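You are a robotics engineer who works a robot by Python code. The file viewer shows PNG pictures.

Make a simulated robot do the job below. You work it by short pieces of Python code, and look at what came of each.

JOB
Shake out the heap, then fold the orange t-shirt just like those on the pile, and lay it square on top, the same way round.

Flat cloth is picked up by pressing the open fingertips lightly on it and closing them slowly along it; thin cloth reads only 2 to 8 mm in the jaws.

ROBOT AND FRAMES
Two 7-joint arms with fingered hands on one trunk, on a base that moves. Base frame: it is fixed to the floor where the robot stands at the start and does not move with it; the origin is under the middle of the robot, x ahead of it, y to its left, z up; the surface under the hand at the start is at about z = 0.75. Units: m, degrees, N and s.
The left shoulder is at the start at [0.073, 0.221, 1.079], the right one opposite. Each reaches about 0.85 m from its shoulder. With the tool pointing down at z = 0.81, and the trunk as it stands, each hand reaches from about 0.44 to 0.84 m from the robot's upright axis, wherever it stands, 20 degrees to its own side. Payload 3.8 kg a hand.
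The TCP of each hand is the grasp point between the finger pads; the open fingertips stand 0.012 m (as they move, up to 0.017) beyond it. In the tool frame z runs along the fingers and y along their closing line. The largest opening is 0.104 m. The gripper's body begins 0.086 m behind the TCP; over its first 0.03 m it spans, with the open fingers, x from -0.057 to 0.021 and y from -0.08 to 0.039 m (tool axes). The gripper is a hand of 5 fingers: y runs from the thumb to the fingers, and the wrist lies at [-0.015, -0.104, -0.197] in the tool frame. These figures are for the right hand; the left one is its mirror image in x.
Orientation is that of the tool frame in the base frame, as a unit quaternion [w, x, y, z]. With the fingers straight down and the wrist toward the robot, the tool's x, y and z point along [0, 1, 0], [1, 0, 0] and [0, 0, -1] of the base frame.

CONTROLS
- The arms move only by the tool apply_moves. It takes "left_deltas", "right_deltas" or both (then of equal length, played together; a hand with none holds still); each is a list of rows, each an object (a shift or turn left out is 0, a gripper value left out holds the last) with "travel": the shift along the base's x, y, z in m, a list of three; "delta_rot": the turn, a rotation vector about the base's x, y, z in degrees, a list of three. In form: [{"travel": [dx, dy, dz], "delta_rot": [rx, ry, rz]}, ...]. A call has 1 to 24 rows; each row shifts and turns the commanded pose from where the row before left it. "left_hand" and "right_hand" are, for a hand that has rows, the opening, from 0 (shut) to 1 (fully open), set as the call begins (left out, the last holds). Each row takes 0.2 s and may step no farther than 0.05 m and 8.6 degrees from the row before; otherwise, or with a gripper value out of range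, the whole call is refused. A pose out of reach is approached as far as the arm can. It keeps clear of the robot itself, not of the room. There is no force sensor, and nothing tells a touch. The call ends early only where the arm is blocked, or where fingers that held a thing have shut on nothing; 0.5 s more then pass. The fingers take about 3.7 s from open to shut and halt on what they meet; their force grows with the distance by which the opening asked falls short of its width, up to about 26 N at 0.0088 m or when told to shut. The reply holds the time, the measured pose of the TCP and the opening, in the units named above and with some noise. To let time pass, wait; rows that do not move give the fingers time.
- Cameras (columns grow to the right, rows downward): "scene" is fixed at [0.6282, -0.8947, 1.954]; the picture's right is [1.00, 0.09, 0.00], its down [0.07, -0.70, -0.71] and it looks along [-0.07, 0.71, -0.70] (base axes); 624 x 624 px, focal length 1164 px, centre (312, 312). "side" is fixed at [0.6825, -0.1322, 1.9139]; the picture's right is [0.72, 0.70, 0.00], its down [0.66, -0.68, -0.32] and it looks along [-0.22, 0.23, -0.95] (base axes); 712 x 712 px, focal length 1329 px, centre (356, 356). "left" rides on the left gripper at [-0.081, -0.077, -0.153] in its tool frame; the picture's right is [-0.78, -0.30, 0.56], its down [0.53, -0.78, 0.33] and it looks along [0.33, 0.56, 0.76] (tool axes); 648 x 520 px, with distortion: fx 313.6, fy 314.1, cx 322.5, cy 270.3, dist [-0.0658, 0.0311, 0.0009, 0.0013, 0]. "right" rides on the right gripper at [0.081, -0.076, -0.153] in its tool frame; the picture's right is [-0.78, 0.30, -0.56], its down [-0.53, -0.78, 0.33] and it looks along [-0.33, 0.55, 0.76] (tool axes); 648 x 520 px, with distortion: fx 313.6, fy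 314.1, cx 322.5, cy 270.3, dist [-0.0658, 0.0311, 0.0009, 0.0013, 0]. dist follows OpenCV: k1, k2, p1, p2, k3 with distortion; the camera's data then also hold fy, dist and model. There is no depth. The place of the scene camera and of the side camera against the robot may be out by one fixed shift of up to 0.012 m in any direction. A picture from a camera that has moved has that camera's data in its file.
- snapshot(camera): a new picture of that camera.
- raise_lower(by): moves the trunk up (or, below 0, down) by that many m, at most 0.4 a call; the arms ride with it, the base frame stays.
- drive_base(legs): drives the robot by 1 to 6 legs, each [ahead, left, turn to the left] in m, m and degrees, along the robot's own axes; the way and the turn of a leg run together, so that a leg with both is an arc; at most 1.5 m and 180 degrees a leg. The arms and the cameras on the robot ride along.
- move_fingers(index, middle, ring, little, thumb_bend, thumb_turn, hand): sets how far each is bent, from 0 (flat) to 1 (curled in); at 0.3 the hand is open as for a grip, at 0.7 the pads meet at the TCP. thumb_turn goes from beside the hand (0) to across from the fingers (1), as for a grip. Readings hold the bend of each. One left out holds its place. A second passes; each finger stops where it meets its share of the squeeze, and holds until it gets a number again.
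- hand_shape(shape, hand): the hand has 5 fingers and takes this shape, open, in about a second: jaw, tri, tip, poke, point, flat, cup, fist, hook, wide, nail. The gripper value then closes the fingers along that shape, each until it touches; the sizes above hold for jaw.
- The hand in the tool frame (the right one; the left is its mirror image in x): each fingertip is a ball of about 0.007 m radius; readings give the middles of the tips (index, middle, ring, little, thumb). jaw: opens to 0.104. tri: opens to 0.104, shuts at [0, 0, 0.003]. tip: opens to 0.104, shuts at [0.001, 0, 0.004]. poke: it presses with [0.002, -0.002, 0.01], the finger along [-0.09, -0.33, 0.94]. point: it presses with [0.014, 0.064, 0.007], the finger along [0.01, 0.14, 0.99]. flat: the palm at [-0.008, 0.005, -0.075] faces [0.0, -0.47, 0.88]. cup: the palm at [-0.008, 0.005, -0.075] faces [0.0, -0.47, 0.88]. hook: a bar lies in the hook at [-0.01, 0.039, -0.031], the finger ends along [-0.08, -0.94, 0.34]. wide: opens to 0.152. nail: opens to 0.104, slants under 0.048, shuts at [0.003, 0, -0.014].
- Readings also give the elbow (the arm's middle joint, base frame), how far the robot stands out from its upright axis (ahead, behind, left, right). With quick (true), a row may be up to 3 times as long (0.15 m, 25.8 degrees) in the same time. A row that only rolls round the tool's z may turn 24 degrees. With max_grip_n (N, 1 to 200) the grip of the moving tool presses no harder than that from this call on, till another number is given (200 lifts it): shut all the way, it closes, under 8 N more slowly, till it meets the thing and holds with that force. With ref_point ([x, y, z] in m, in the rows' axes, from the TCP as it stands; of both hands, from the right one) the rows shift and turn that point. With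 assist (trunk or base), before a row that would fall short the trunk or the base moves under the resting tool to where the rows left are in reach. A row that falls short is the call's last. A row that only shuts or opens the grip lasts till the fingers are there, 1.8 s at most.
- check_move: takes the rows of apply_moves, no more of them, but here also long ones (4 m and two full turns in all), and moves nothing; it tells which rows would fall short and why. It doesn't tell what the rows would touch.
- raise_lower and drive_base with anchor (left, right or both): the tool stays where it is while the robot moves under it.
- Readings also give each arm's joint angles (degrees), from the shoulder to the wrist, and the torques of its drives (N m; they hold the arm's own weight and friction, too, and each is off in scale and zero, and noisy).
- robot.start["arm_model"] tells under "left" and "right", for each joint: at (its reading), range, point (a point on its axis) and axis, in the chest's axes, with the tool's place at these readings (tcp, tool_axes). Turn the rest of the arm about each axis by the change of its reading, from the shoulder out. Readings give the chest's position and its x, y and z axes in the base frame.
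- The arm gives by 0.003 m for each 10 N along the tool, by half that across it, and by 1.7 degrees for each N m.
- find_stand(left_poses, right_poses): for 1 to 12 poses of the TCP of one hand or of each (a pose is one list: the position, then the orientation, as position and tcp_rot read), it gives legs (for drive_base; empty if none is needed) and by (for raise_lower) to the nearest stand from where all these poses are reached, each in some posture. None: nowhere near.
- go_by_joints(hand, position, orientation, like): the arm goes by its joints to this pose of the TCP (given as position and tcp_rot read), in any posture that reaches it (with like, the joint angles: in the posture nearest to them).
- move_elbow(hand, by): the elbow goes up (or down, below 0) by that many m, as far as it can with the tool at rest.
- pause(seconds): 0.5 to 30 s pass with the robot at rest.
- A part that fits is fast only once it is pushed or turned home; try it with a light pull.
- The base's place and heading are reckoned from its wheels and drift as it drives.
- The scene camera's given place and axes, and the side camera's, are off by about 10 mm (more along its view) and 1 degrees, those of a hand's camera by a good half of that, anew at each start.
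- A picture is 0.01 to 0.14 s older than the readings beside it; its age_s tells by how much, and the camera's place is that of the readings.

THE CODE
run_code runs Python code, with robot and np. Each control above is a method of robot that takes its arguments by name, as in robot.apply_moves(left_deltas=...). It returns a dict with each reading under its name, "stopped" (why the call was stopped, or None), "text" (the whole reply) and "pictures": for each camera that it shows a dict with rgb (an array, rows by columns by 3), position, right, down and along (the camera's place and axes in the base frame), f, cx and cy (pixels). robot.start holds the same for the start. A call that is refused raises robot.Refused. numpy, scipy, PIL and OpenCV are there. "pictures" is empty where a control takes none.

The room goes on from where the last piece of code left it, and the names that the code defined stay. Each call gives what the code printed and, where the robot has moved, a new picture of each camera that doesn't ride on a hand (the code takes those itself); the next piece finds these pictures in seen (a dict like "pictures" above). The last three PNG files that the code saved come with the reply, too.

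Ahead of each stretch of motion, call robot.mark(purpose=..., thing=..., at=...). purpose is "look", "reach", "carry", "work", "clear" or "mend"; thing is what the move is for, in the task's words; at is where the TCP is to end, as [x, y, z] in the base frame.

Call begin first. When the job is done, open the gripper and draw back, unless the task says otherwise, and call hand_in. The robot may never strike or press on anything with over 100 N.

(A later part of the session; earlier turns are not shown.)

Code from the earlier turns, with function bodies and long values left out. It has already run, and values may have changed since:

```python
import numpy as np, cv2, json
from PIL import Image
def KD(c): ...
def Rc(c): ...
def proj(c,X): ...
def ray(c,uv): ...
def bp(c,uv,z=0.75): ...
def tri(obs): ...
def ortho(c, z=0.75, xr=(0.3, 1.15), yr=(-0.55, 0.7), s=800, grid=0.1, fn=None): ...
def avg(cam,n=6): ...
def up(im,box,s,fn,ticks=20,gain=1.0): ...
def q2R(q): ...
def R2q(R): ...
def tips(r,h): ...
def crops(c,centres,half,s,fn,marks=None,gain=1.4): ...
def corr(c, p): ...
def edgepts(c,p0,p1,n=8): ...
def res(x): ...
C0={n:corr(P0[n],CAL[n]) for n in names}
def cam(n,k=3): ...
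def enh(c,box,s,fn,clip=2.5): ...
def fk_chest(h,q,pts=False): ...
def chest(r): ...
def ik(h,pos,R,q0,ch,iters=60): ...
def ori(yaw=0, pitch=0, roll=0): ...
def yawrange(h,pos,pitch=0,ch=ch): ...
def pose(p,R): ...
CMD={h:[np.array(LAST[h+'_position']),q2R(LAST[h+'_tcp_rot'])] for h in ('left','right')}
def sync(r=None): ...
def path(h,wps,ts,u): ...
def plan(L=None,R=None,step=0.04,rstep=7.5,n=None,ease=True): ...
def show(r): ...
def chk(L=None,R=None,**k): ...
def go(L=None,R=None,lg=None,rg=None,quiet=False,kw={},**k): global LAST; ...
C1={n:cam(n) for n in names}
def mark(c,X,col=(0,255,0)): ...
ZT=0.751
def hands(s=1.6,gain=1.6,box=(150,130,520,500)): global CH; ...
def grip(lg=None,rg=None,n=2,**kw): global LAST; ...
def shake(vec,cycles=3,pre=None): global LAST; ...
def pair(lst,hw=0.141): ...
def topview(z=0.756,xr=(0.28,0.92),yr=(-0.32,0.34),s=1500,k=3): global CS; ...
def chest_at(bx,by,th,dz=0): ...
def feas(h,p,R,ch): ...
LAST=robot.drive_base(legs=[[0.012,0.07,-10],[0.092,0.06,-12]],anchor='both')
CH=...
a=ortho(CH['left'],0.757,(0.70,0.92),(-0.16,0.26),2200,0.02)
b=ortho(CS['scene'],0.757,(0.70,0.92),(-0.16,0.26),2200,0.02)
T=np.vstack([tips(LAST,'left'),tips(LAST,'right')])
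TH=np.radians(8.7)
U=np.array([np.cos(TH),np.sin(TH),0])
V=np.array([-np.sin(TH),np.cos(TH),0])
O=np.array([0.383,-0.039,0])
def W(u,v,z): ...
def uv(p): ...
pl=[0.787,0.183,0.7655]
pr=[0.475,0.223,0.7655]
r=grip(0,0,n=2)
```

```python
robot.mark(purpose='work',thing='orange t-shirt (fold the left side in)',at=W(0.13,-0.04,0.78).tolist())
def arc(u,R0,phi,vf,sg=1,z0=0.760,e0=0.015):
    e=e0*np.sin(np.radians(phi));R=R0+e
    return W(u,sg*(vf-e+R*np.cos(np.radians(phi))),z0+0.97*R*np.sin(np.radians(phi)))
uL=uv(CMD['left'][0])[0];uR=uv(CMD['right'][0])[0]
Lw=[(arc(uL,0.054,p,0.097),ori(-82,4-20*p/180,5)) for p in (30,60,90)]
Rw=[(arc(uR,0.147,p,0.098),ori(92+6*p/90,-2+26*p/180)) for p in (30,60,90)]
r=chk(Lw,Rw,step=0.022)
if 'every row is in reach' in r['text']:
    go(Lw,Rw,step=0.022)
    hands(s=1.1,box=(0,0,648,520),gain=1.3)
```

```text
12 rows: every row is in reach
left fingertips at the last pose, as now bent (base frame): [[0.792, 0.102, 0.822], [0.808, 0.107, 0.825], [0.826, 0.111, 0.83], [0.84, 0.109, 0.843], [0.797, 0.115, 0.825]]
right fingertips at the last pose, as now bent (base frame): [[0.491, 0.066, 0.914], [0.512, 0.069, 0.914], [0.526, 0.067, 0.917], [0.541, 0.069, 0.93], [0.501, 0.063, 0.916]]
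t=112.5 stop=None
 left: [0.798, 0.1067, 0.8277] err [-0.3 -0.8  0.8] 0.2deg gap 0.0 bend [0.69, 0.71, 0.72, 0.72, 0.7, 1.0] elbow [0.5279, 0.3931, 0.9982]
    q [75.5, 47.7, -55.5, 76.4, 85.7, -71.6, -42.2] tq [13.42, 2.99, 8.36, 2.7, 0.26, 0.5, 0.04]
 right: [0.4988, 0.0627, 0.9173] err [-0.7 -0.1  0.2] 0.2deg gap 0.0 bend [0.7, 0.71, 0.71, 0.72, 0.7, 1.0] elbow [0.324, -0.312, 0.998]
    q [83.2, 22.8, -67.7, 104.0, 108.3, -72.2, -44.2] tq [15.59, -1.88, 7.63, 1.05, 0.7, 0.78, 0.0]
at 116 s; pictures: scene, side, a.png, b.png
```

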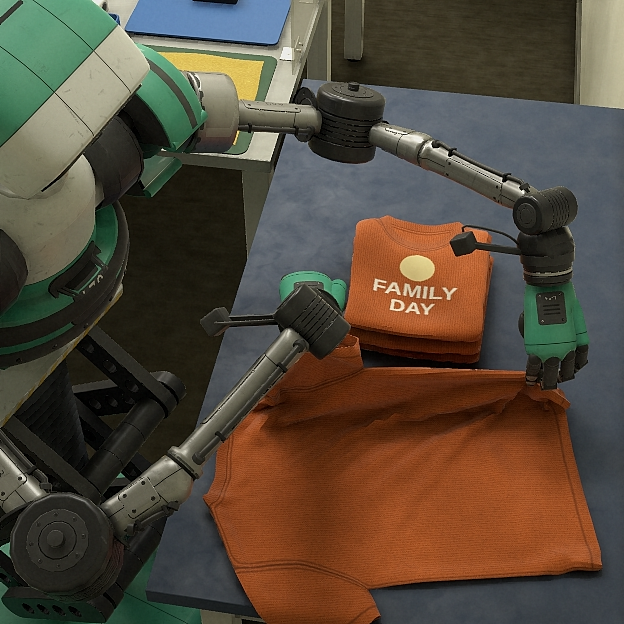

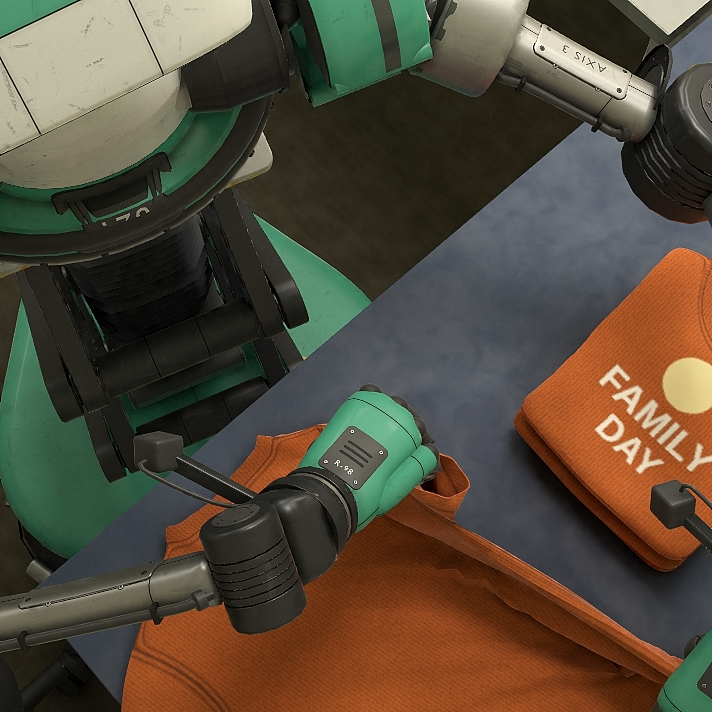

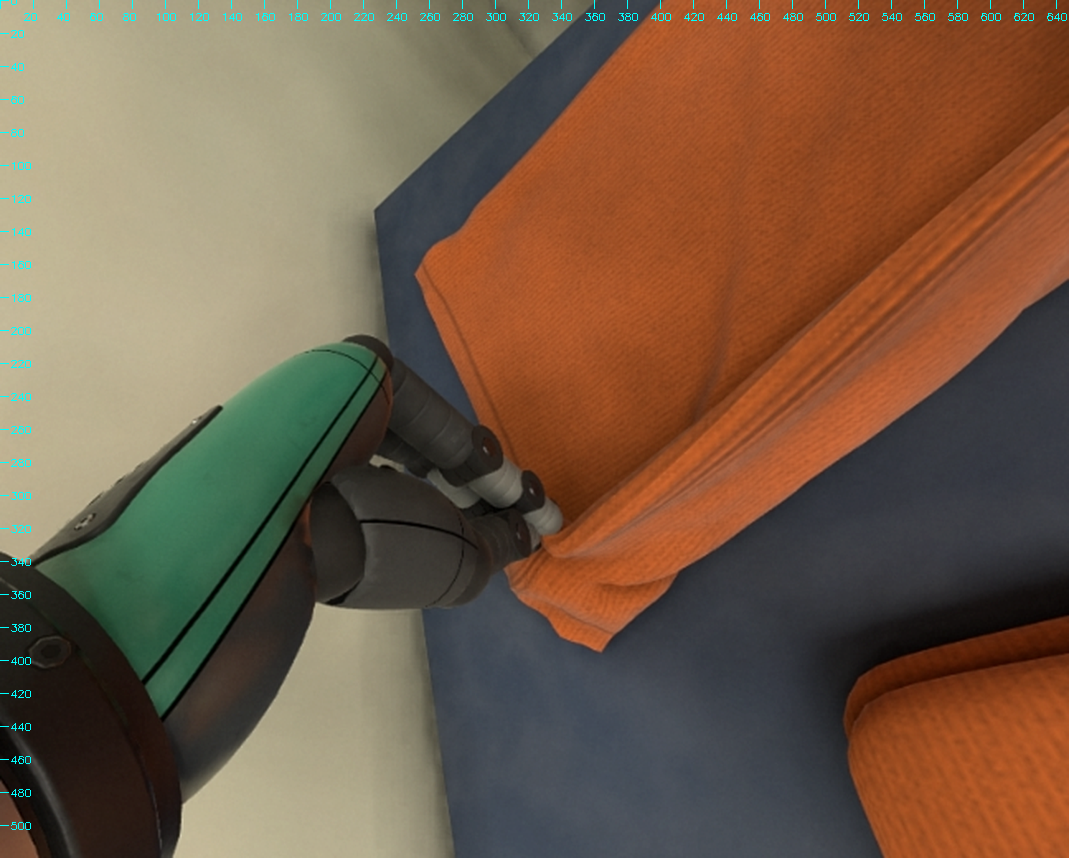

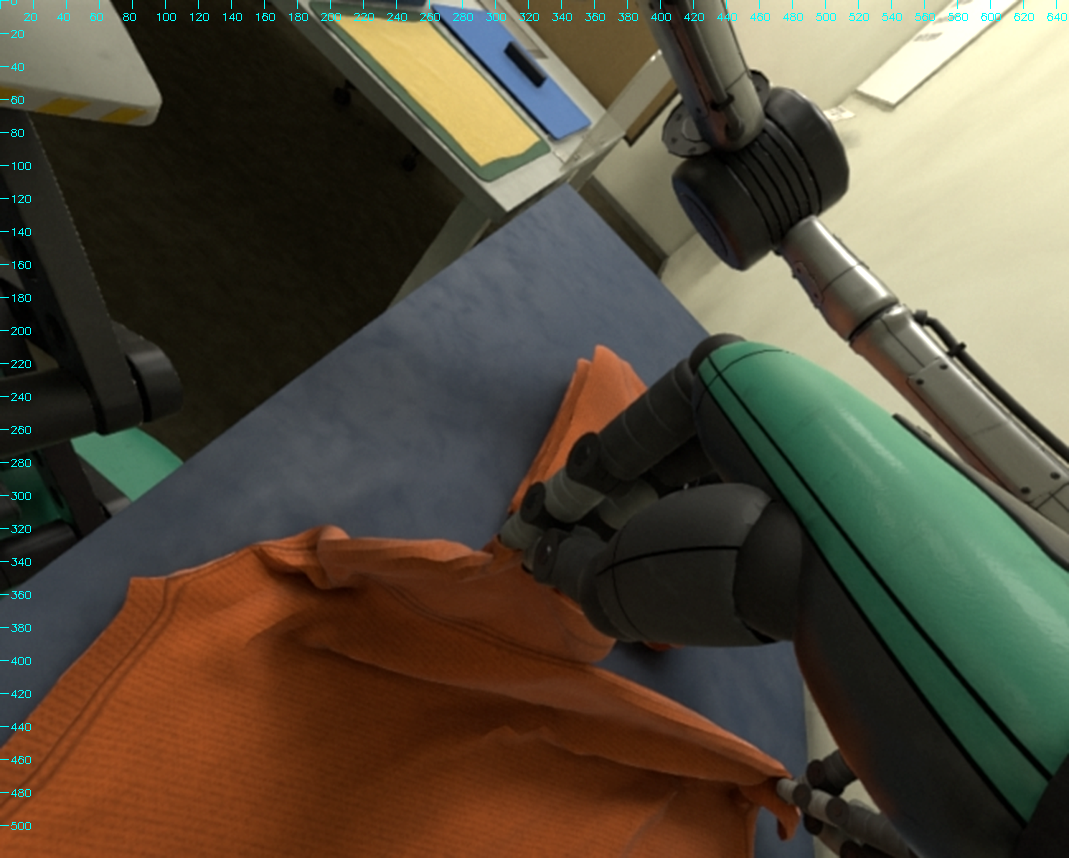

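```python
Lw=[(arc(uL,0.054,120,0.097),ori(-82,-10,5)),(W(uL,0.045,0.797),ori(-82,-16,5)),(W(uL,0.043,0.779),ori(-82,-20,5))]
Rw=[(arc(uR,0.147,120,0.098),ori(98,17)),(W(uR,-0.034,0.835),ori(98,23)),(W(uR,-0.044,0.783),ori(98,28))]
r=chk(Lw,Rw,step=0.022)
def uvview(c,z=0.757,ur=(-0.04,0.52),vr=(-0.28,0.28),s=1700,fn=None,lines=(-0.095,0,0.095)):
    Wd=int((vr[1]-vr[0])*s);H=int((ur[1]-ur[0])*s)
    vv,uu=np.meshgrid(vr[1]-(np.arange(Wd)+.5)/s,ur[1]-(np.arange(H)+.5)/s)
    X=O+uu.reshape(-1,1)*U+vv.reshape(-1,1)*V+[0,0,z];p=proj(c,X).astype(np.float32)
    im=np.ascontiguousarray(cv2.remap(c['rgb'],p[:,0].reshape(H,Wd),p[:,1].reshape(H,Wd),cv2.INTER_CUBIC));ov=im.copy()
    for u in np.arange(np.ceil(ur[0]/0.05)*0.05,ur[1],0.05):
        r_=int((ur[1]-u)*s);cv2.line(ov,(0,r_),(Wd,r_),(255,255,255),1)
        for m in (im,ov): cv2.putText(m,f'{u:.2f}',(2,r_-2),0,0.4,(0,255,255),1)
    for v in np.arange(np.ceil(vr[0]/0.05)*0.05,vr[1],0.05):
        c_=int((vr[1]-v)*s);cv2.line(ov,(c_,0),(c_,H),(255,255,255),1)
        for m in (im,ov): cv2.putText(m,f'{v:.2f}',(c_+2,12),0,0.4,(0,255,255),1)
    im=cv2.addWeighted(im,0.8,ov,0.2,0)
    for v in lines:
        c_=int((vr[1]-v)*s)
        for y in range(0,H,16): cv2.line(im,(c_,y),(c_,y+4),(0,255,0),1)
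    if fn: Image.fromarray(im).save(fn)
    return im
def look(z=0.758,**k):
    global CS,CH
    CS={n:cam(n,3) for n in ('scene','side')};CH={h:cam(h,2) for h in ('left','right')}
    uvview(CS['scene'],z,fn='a.png',**k);uvview(CS['side'],z,fn='b.png',**k)
    Image.fromarray(np.clip(np.hstack([CH['left']['rgb'],CH['right']['rgb']])*1.3,0,255).astype(np.uint8)).save('c.png')
if 'every row is in reach' in r['text']:
    go(Lw,Rw,step=0.022);look()
```

```text
10 rows: every row is in reach
left fingertips at the last pose, as now bent (base frame): [[0.798, 0.066, 0.773], [0.814, 0.067, 0.776], [0.832, 0.072, 0.782], [0.846, 0.067, 0.794], [0.806, 0.067, 0.778]]
right fingertips at the last pose, as now bent (base frame): [[0.51, -0.06, 0.781], [0.531, -0.055, 0.782], [0.546, -0.058, 0.783], [0.561, -0.061, 0.795], [0.52, -0.061, 0.782]]
t=122.2 stop=None
 left: [0.804, 0.0676, 0.7806] err [-0.2 -1.4  1.6] 0.3deg gap 0.0 bend [0.69, 0.71, 0.72, 0.72, 0.7, 1.0] elbow [0.5499, 0.316, 1.0001]
    q [82.1, 33.0, -66.1, 61.7, 76.0, -75.9, -39.0] tq [14.64, 1.88, 7.32, 2.79, 0.08, 0.39, 0.04]
 right: [0.5181, -0.0628, 0.7836] err [-0.7 -0.1  0.6] 0.2deg gap 0.0 bend [0.7, 0.7, 0.71, 0.72, 0.7, 1.0] elbow [0.2433, -0.34, 0.9241]
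    q [62.1, 34.5, -61.5, 85.8, 122.1, -77.8, -84.4] tq [15.12, 0.44, 6.58, 3.66, 1.08, 0.18, 0.0]
at 124 s; pictures: scene, side, a.png, b.png, c.png
```

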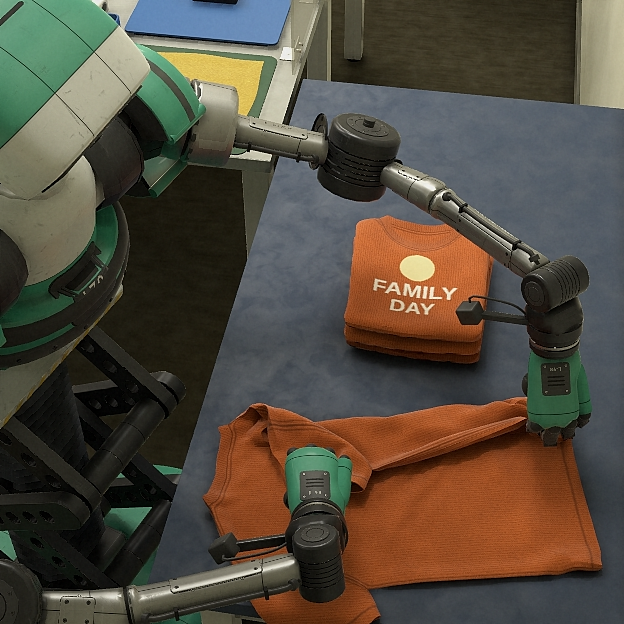

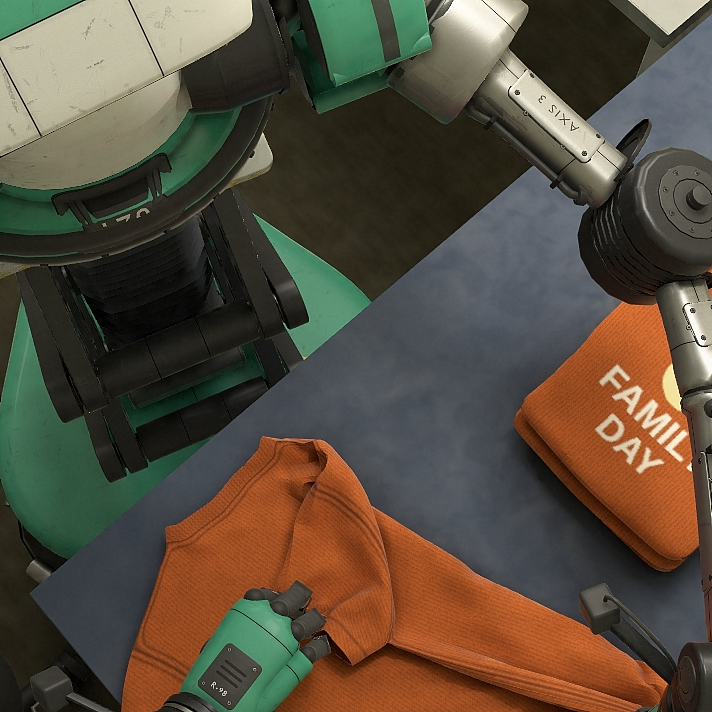

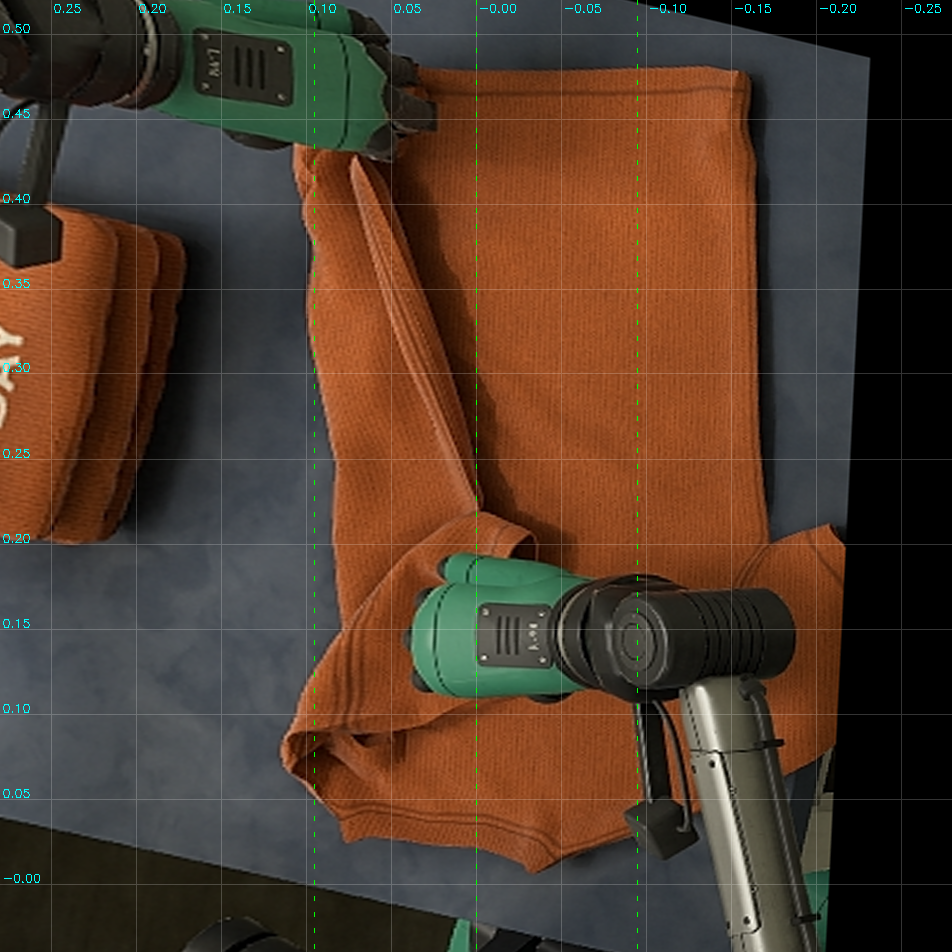

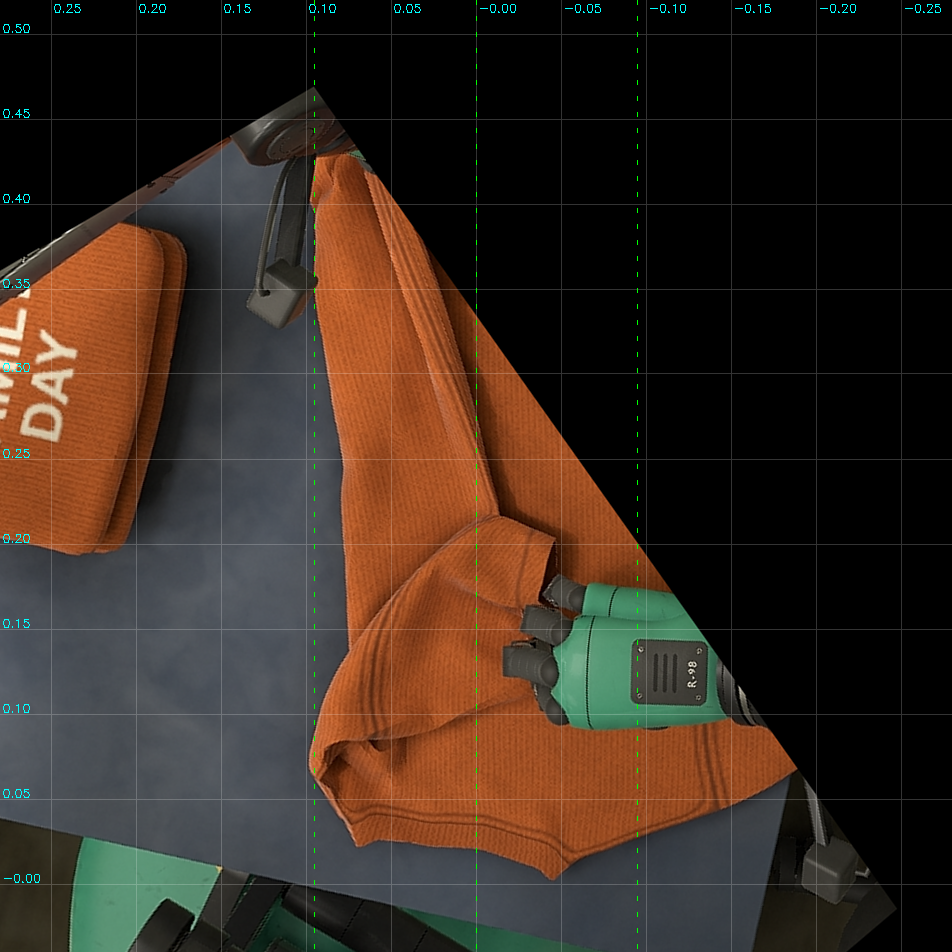

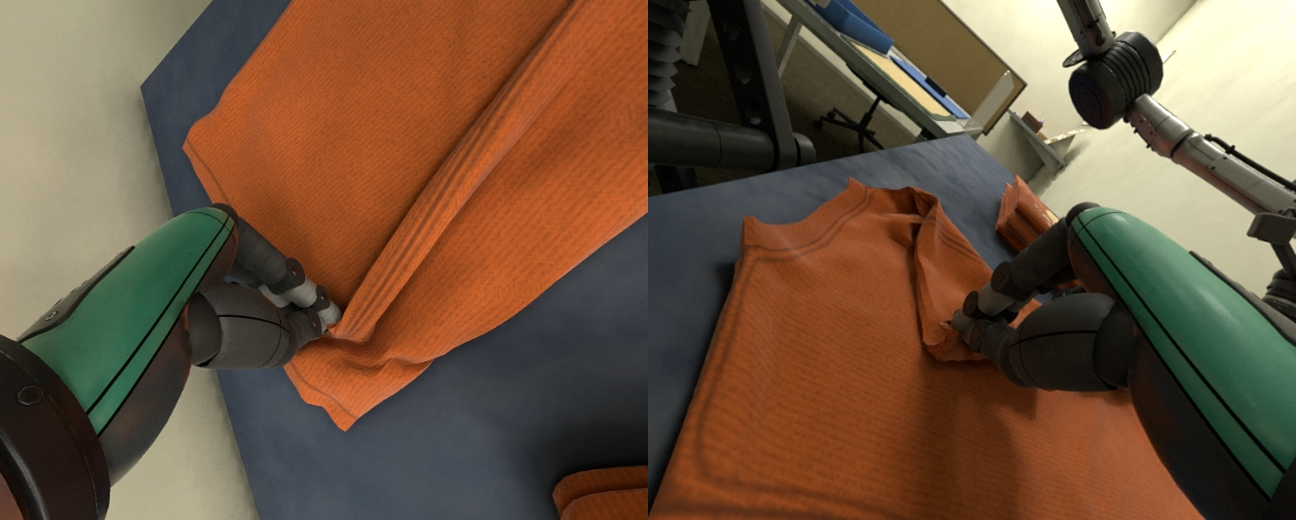

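```python
print('hem outer',uv(bp(CH['left'],[(345,428)],0.76)[0]),'fold mid',uv(bp(CH['left'],[(440,358)],0.76)[0]))
robot.mark(purpose='mend',thing='orange t-shirt (left fold lies too far in at the chest)',at=W(0.12,0.17,0.84).tolist())
Lw=[(W(0.427,0.055,0.80),ori(-82,-14,5)),(W(0.425,0.08,0.812),ori(-82,-8,5)),(W(0.425,0.115,0.805),ori(-82,-3,5))]
Rw=[(W(0.125,-0.005,0.845),ori(96,20)),(W(0.118,0.08,0.88),ori(93,12)),(W(0.116,0.185,0.84),ori(90,4))]
go(Lw,Rw,step=0.025);look()
```

```text
hem outer (0.465, 0.1042) fold mid (0.3871, 0.0931)
t=126.4 stop=None
 left: [0.7852, 0.1384, 0.8064] err [-0.5 -0.6  1.4] 0.1deg gap 0.0 bend [0.69, 0.7, 0.72, 0.72, 0.7, 1.0] elbow [0.5073, 0.4279, 0.992]
    q [69.5, 54.9, -54.0, 81.8, 90.4, -66.4, -45.5] tq [12.12, 3.82, 8.56, 2.23, 0.36, 0.48, 0.01]
 right: [0.4692, 0.1616, 0.8408] err [-0.5  0.2  0.8] 0.4deg gap 0.0 bend [0.7, 0.7, 0.71, 0.72, 0.7, 1.0] elbow [0.354, -0.2561, 0.9809]
    q [81.8, 10.7, -81.0, 106.9, 85.4, -61.2, -21.1] tq [13.28, -2.9, 7.77, 1.94, 0.33, 0.75, -0.07]
at 127 s; pictures: scene, side, a.png, b.png, c.png
```

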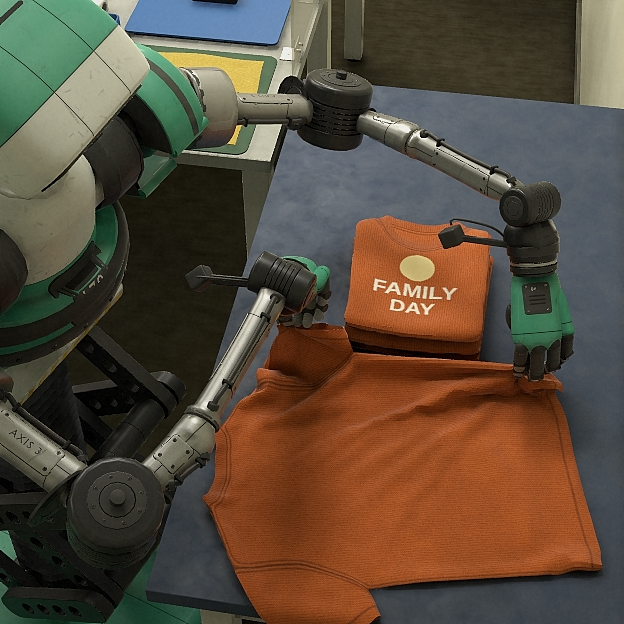

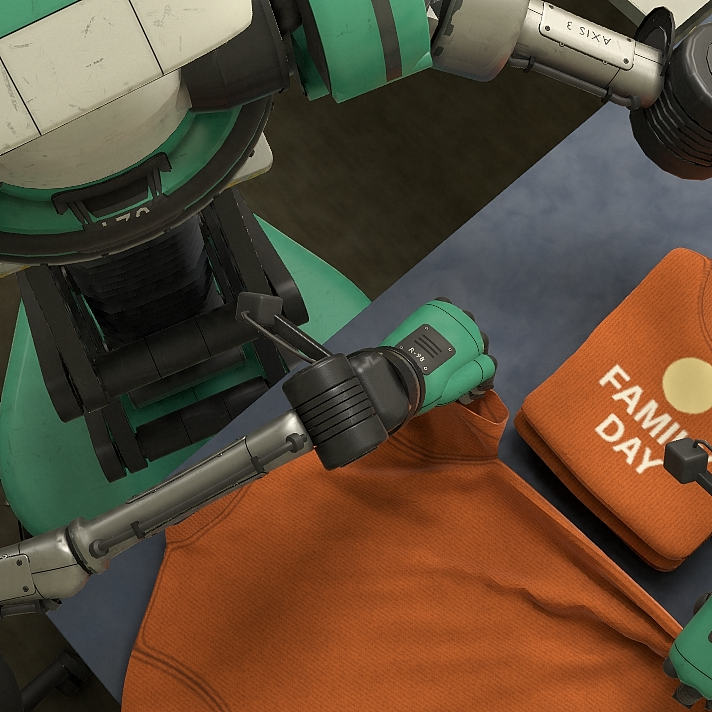

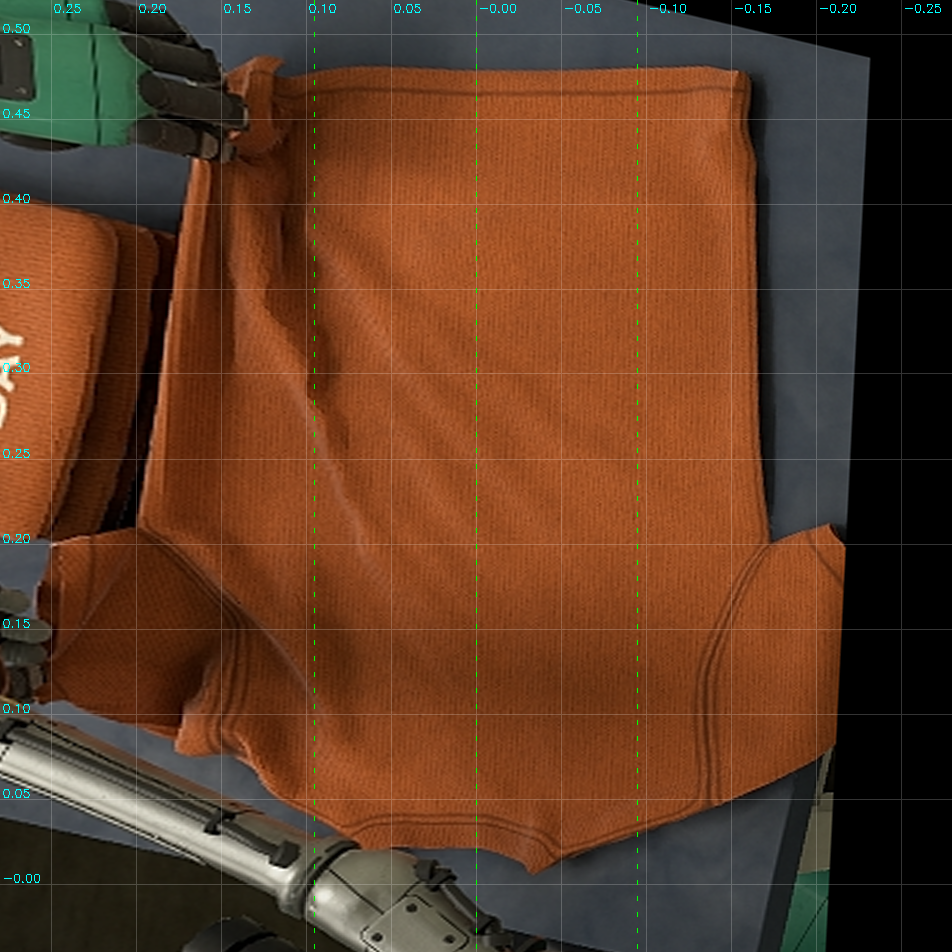

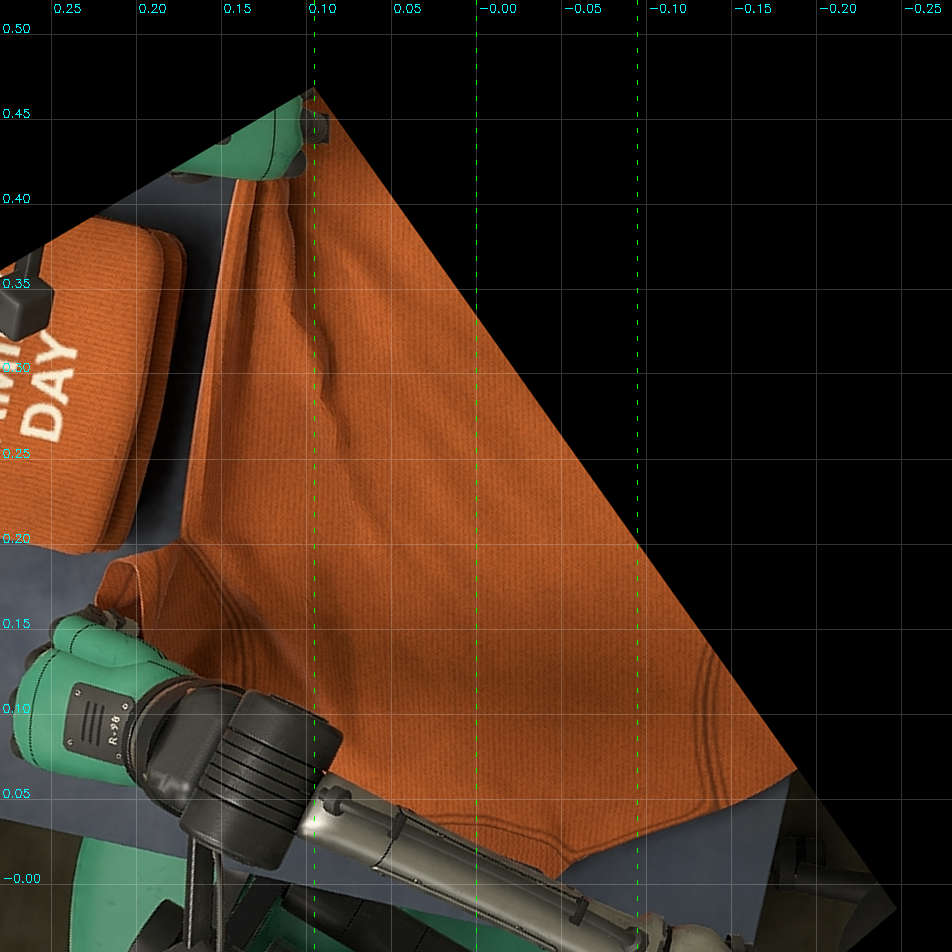

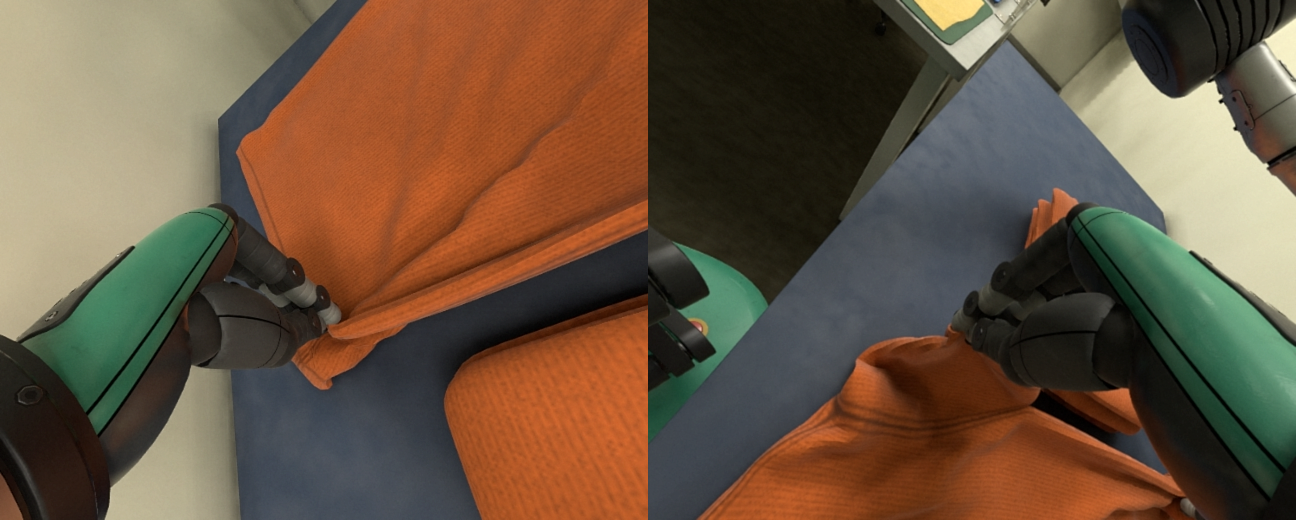

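```python
Lw=[(W(0.42,0.09,0.81),ori(-82,-6,5)),(W(0.418,0.065,0.808),ori(-82,-11,5)),(W(0.418,0.04,0.797),ori(-82,-16,5)),(W(0.418,0.03,0.781),ori(-82,-20,5))]
Rw=[(W(0.116,0.13,0.868),ori(90,9)),(W(0.118,0.07,0.865),ori(90,15)),(W(0.12,0.015,0.833),ori(90,22)),(W(0.12,-0.012,0.787),ori(90,28))]
go(Lw,Rw,step=0.022);look()
```

```text
t=130.2 stop=None
 left: [0.7914, 0.0534, 0.783] err [-0.3 -0.5  2. ] 0.2deg gap 0.0 bend [0.69, 0.7, 0.72, 0.72, 0.7, 1.0] elbow [0.55, 0.3141, 0.9978]
    q [81.8, 32.6, -66.2, 64.7, 74.9, -76.4, -35.7] tq [14.55, 1.57, 7.57, 2.84, 0.06, 0.4, 0.03]
 right: [0.5027, -0.0322, 0.7872] err [-0.7  0.5  0.2] 0.2deg gap 0.0 bend [0.7, 0.7, 0.71, 0.72, 0.7, 1.0] elbow [0.2179, -0.353, 0.9221]
    q [58.7, 39.5, -62.4, 98.4, 118.9, -64.7, -75.9] tq [13.52, 0.0, 6.68, 3.37, 1.0, 0.44, -0.06]
at 136 s; pictures: scene, side, a.png, b.png, c.png
```

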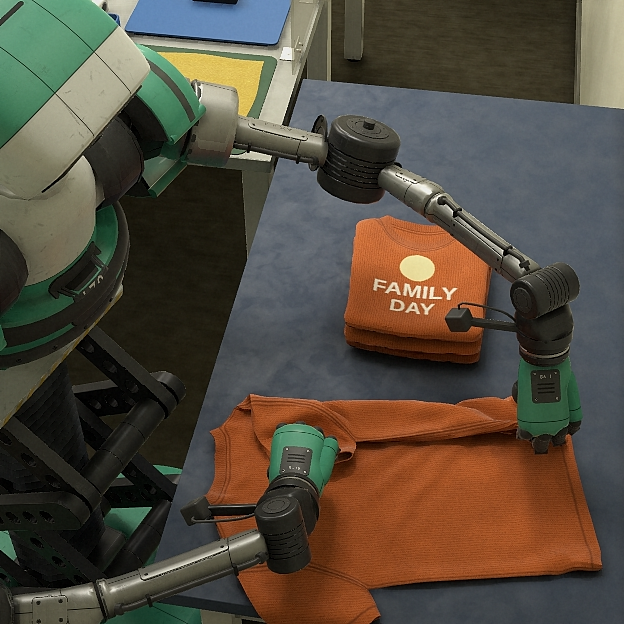

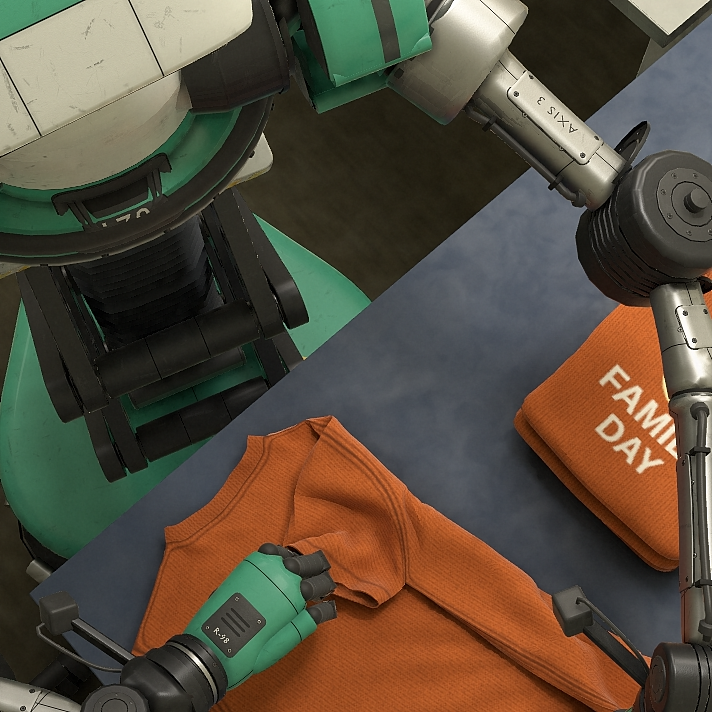

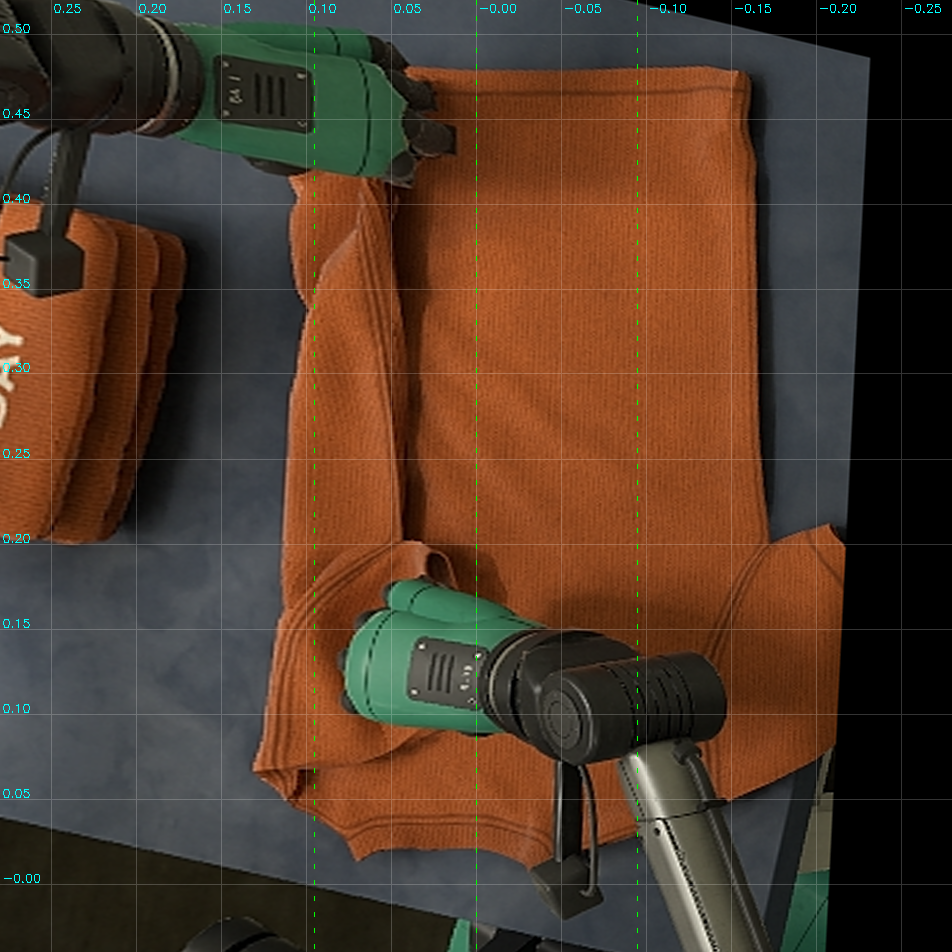

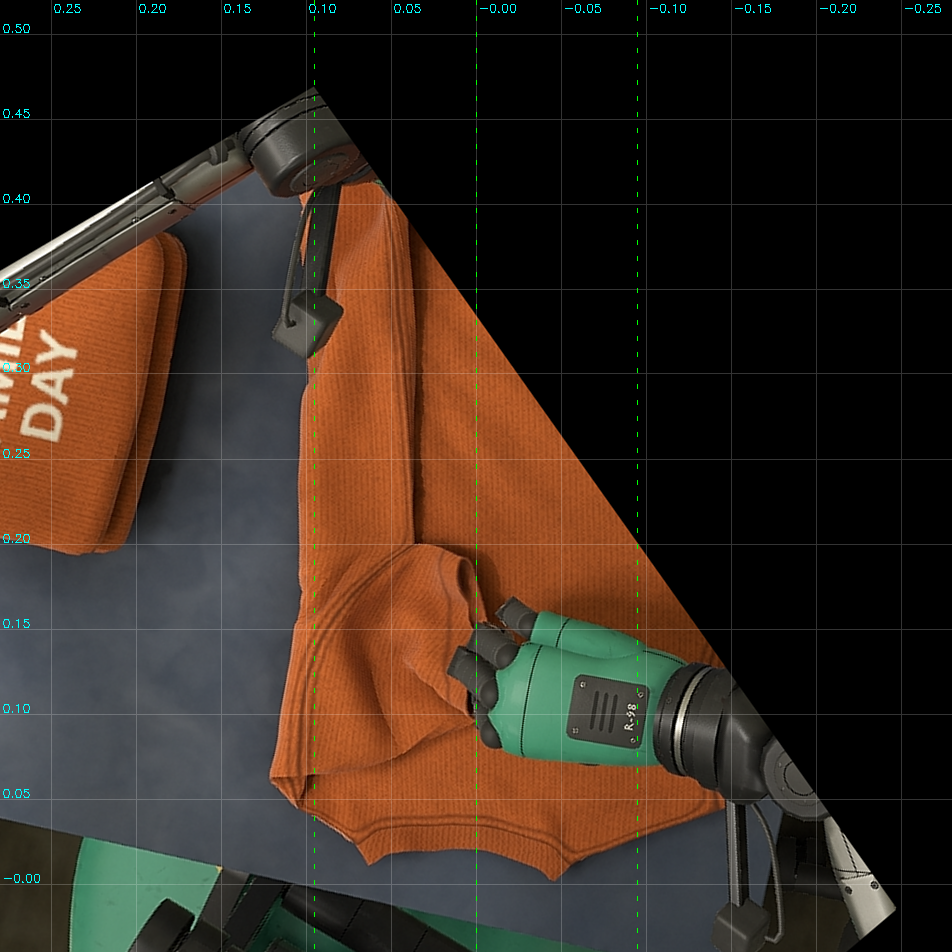

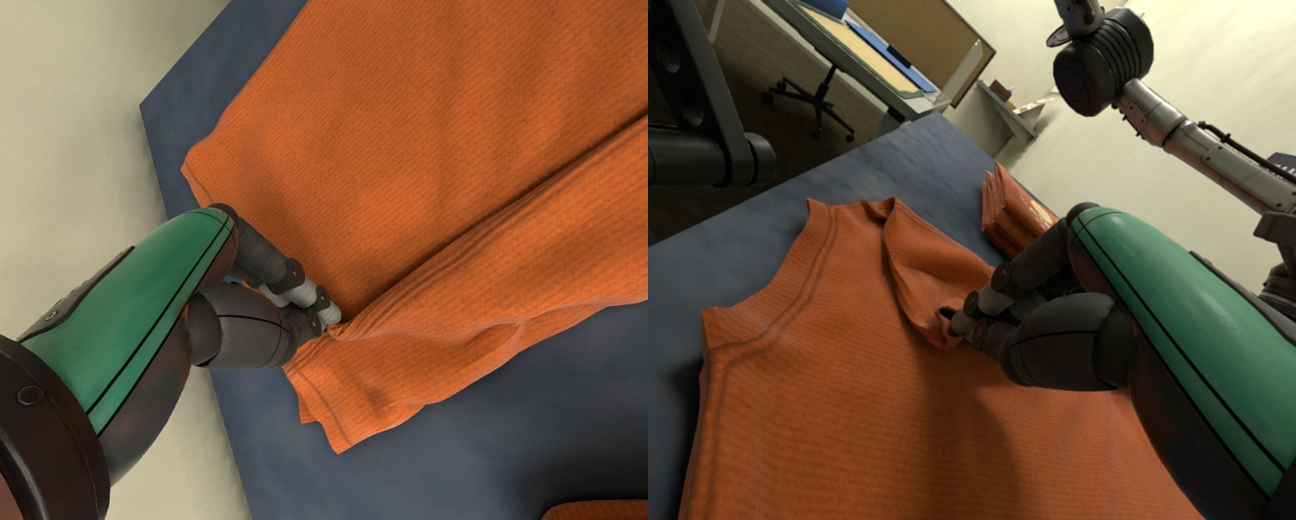

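```python
robot.mark(purpose='work',thing='orange t-shirt (finish the left fold)',at=W(0.124,-0.034,0.779).tolist())
go([(W(0.42,0.017,0.778),None)],[(W(0.124,-0.034,0.779),None)],n=3);look()
```

```text
t=138.3 stop=None
 left: [0.7952, 0.0406, 0.7791] err [-0.4 -0.7  1.1] 0.2deg gap 0.0 bend [0.69, 0.7, 0.72, 0.72, 0.7, 1.0] elbow [0.5511, 0.2989, 0.9982]
    q [82.3, 29.8, -66.4, 61.1, 74.4, -75.9, -36.4] tq [14.84, 1.39, 7.25, 2.95, 0.1, 0.38, 0.04]
 right: [0.5103, -0.0536, 0.7794] err [-0.4  0.3  0.4] 0.1deg gap 0.0 bend [0.7, 0.7, 0.71, 0.72, 0.7, 1.0] elbow [0.217, -0.353, 0.922]
    q [58.5, 39.6, -61.2, 94.6, 120.2, -67.5, -79.1] tq [14.59, 0.37, 7.01, 2.89, 1.04, 0.26, -0.11]
at 144 s; pictures: scene, side, a.png, b.png, c.png
```

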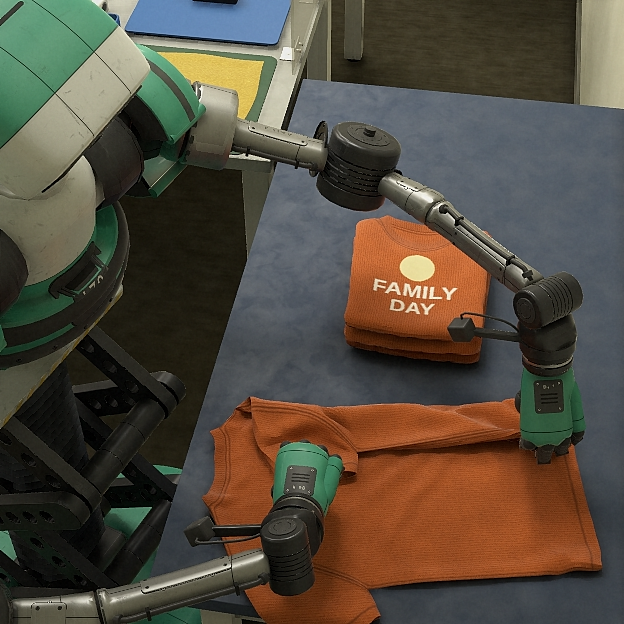

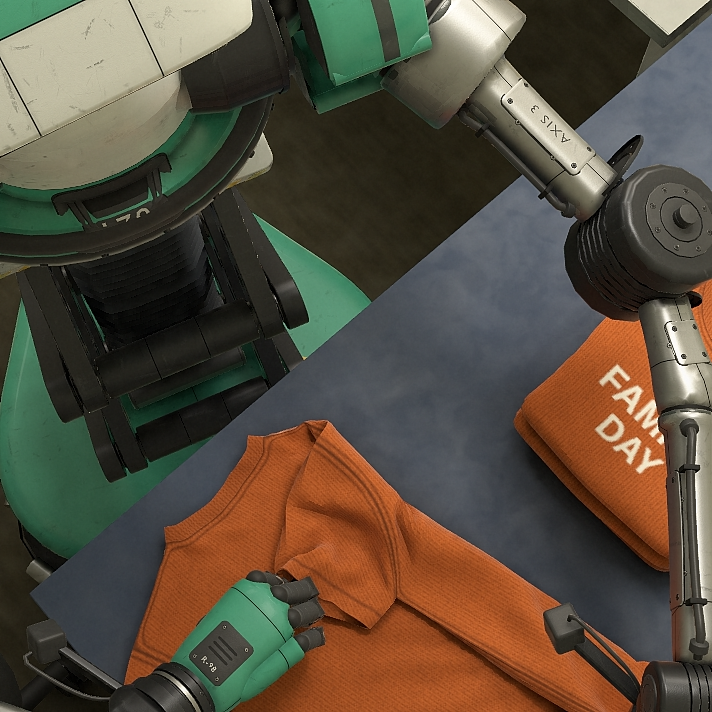

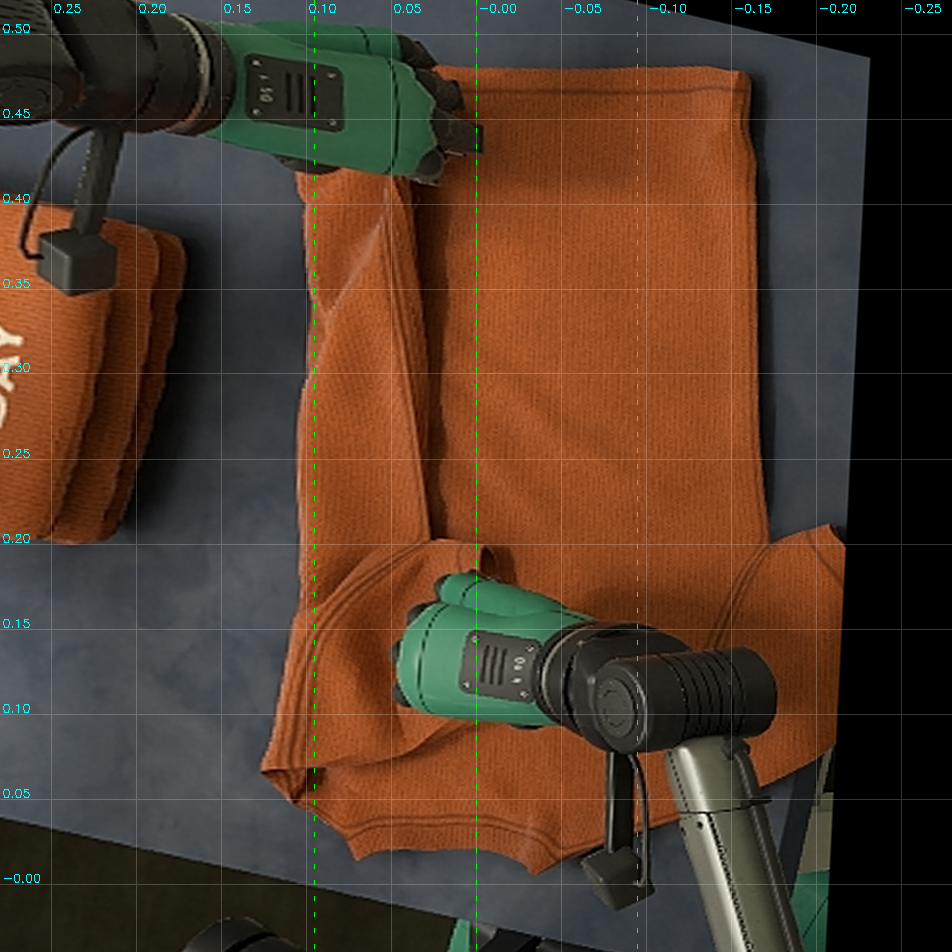

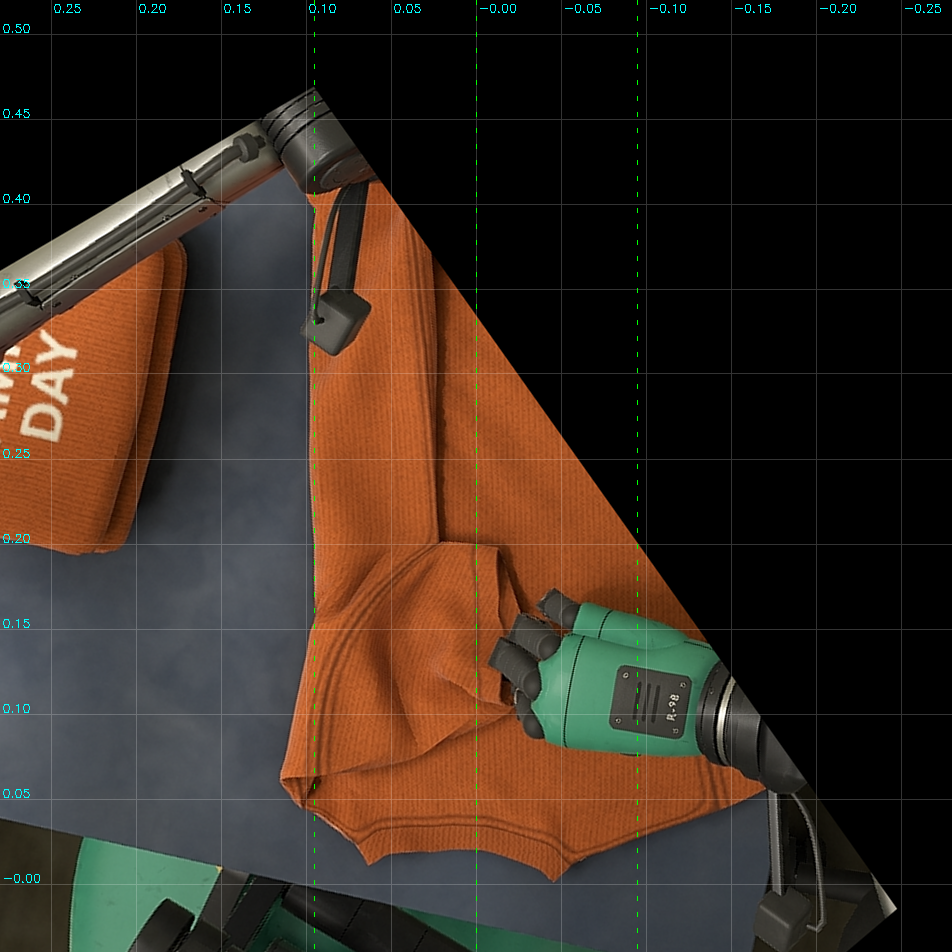

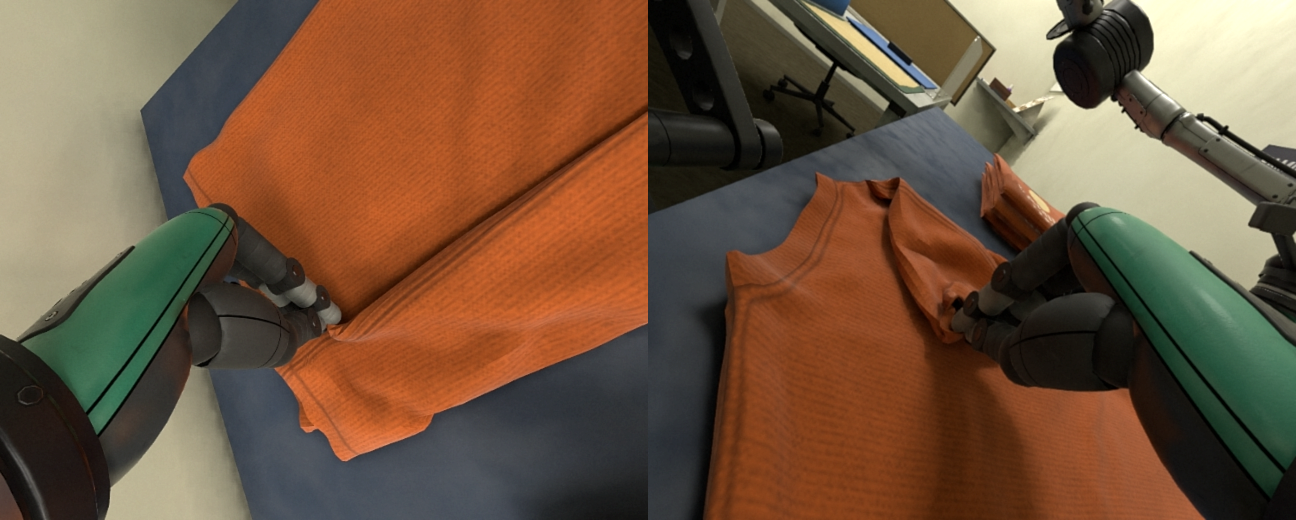

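```python
CS={n:cam(n,8) for n in ('scene','side')};CH={h:cam(h,6) for h in ('left','right')}
enh(CS['side'],(235,405,415,585),5.5,'a.png')
enh(CH['right'],(150,160,350,360),5,'b.png')
enh(CS['scene'],(200,385,330,475),8,'c.png')
print(tri([(CS['side'],(327,421)),(CS['scene'],(250,396.5)),(CH['right'],(250,178))]))
print('hem',[uv(p) for p in bp(CH['left'],[(345,460),(302,430),(430,423),(545,367)],0.76)])
```

```text
(array([0.43170044, 0.07944675, 0.77809426]), [0.001, 0.0017, 0.0007])
hem [(0.4633, 0.0961), (0.4837, 0.0679), (0.3993, 0.0956), (0.3332, 0.0936)]
at 163 s; pictures: a.png, b.png, c.png
```

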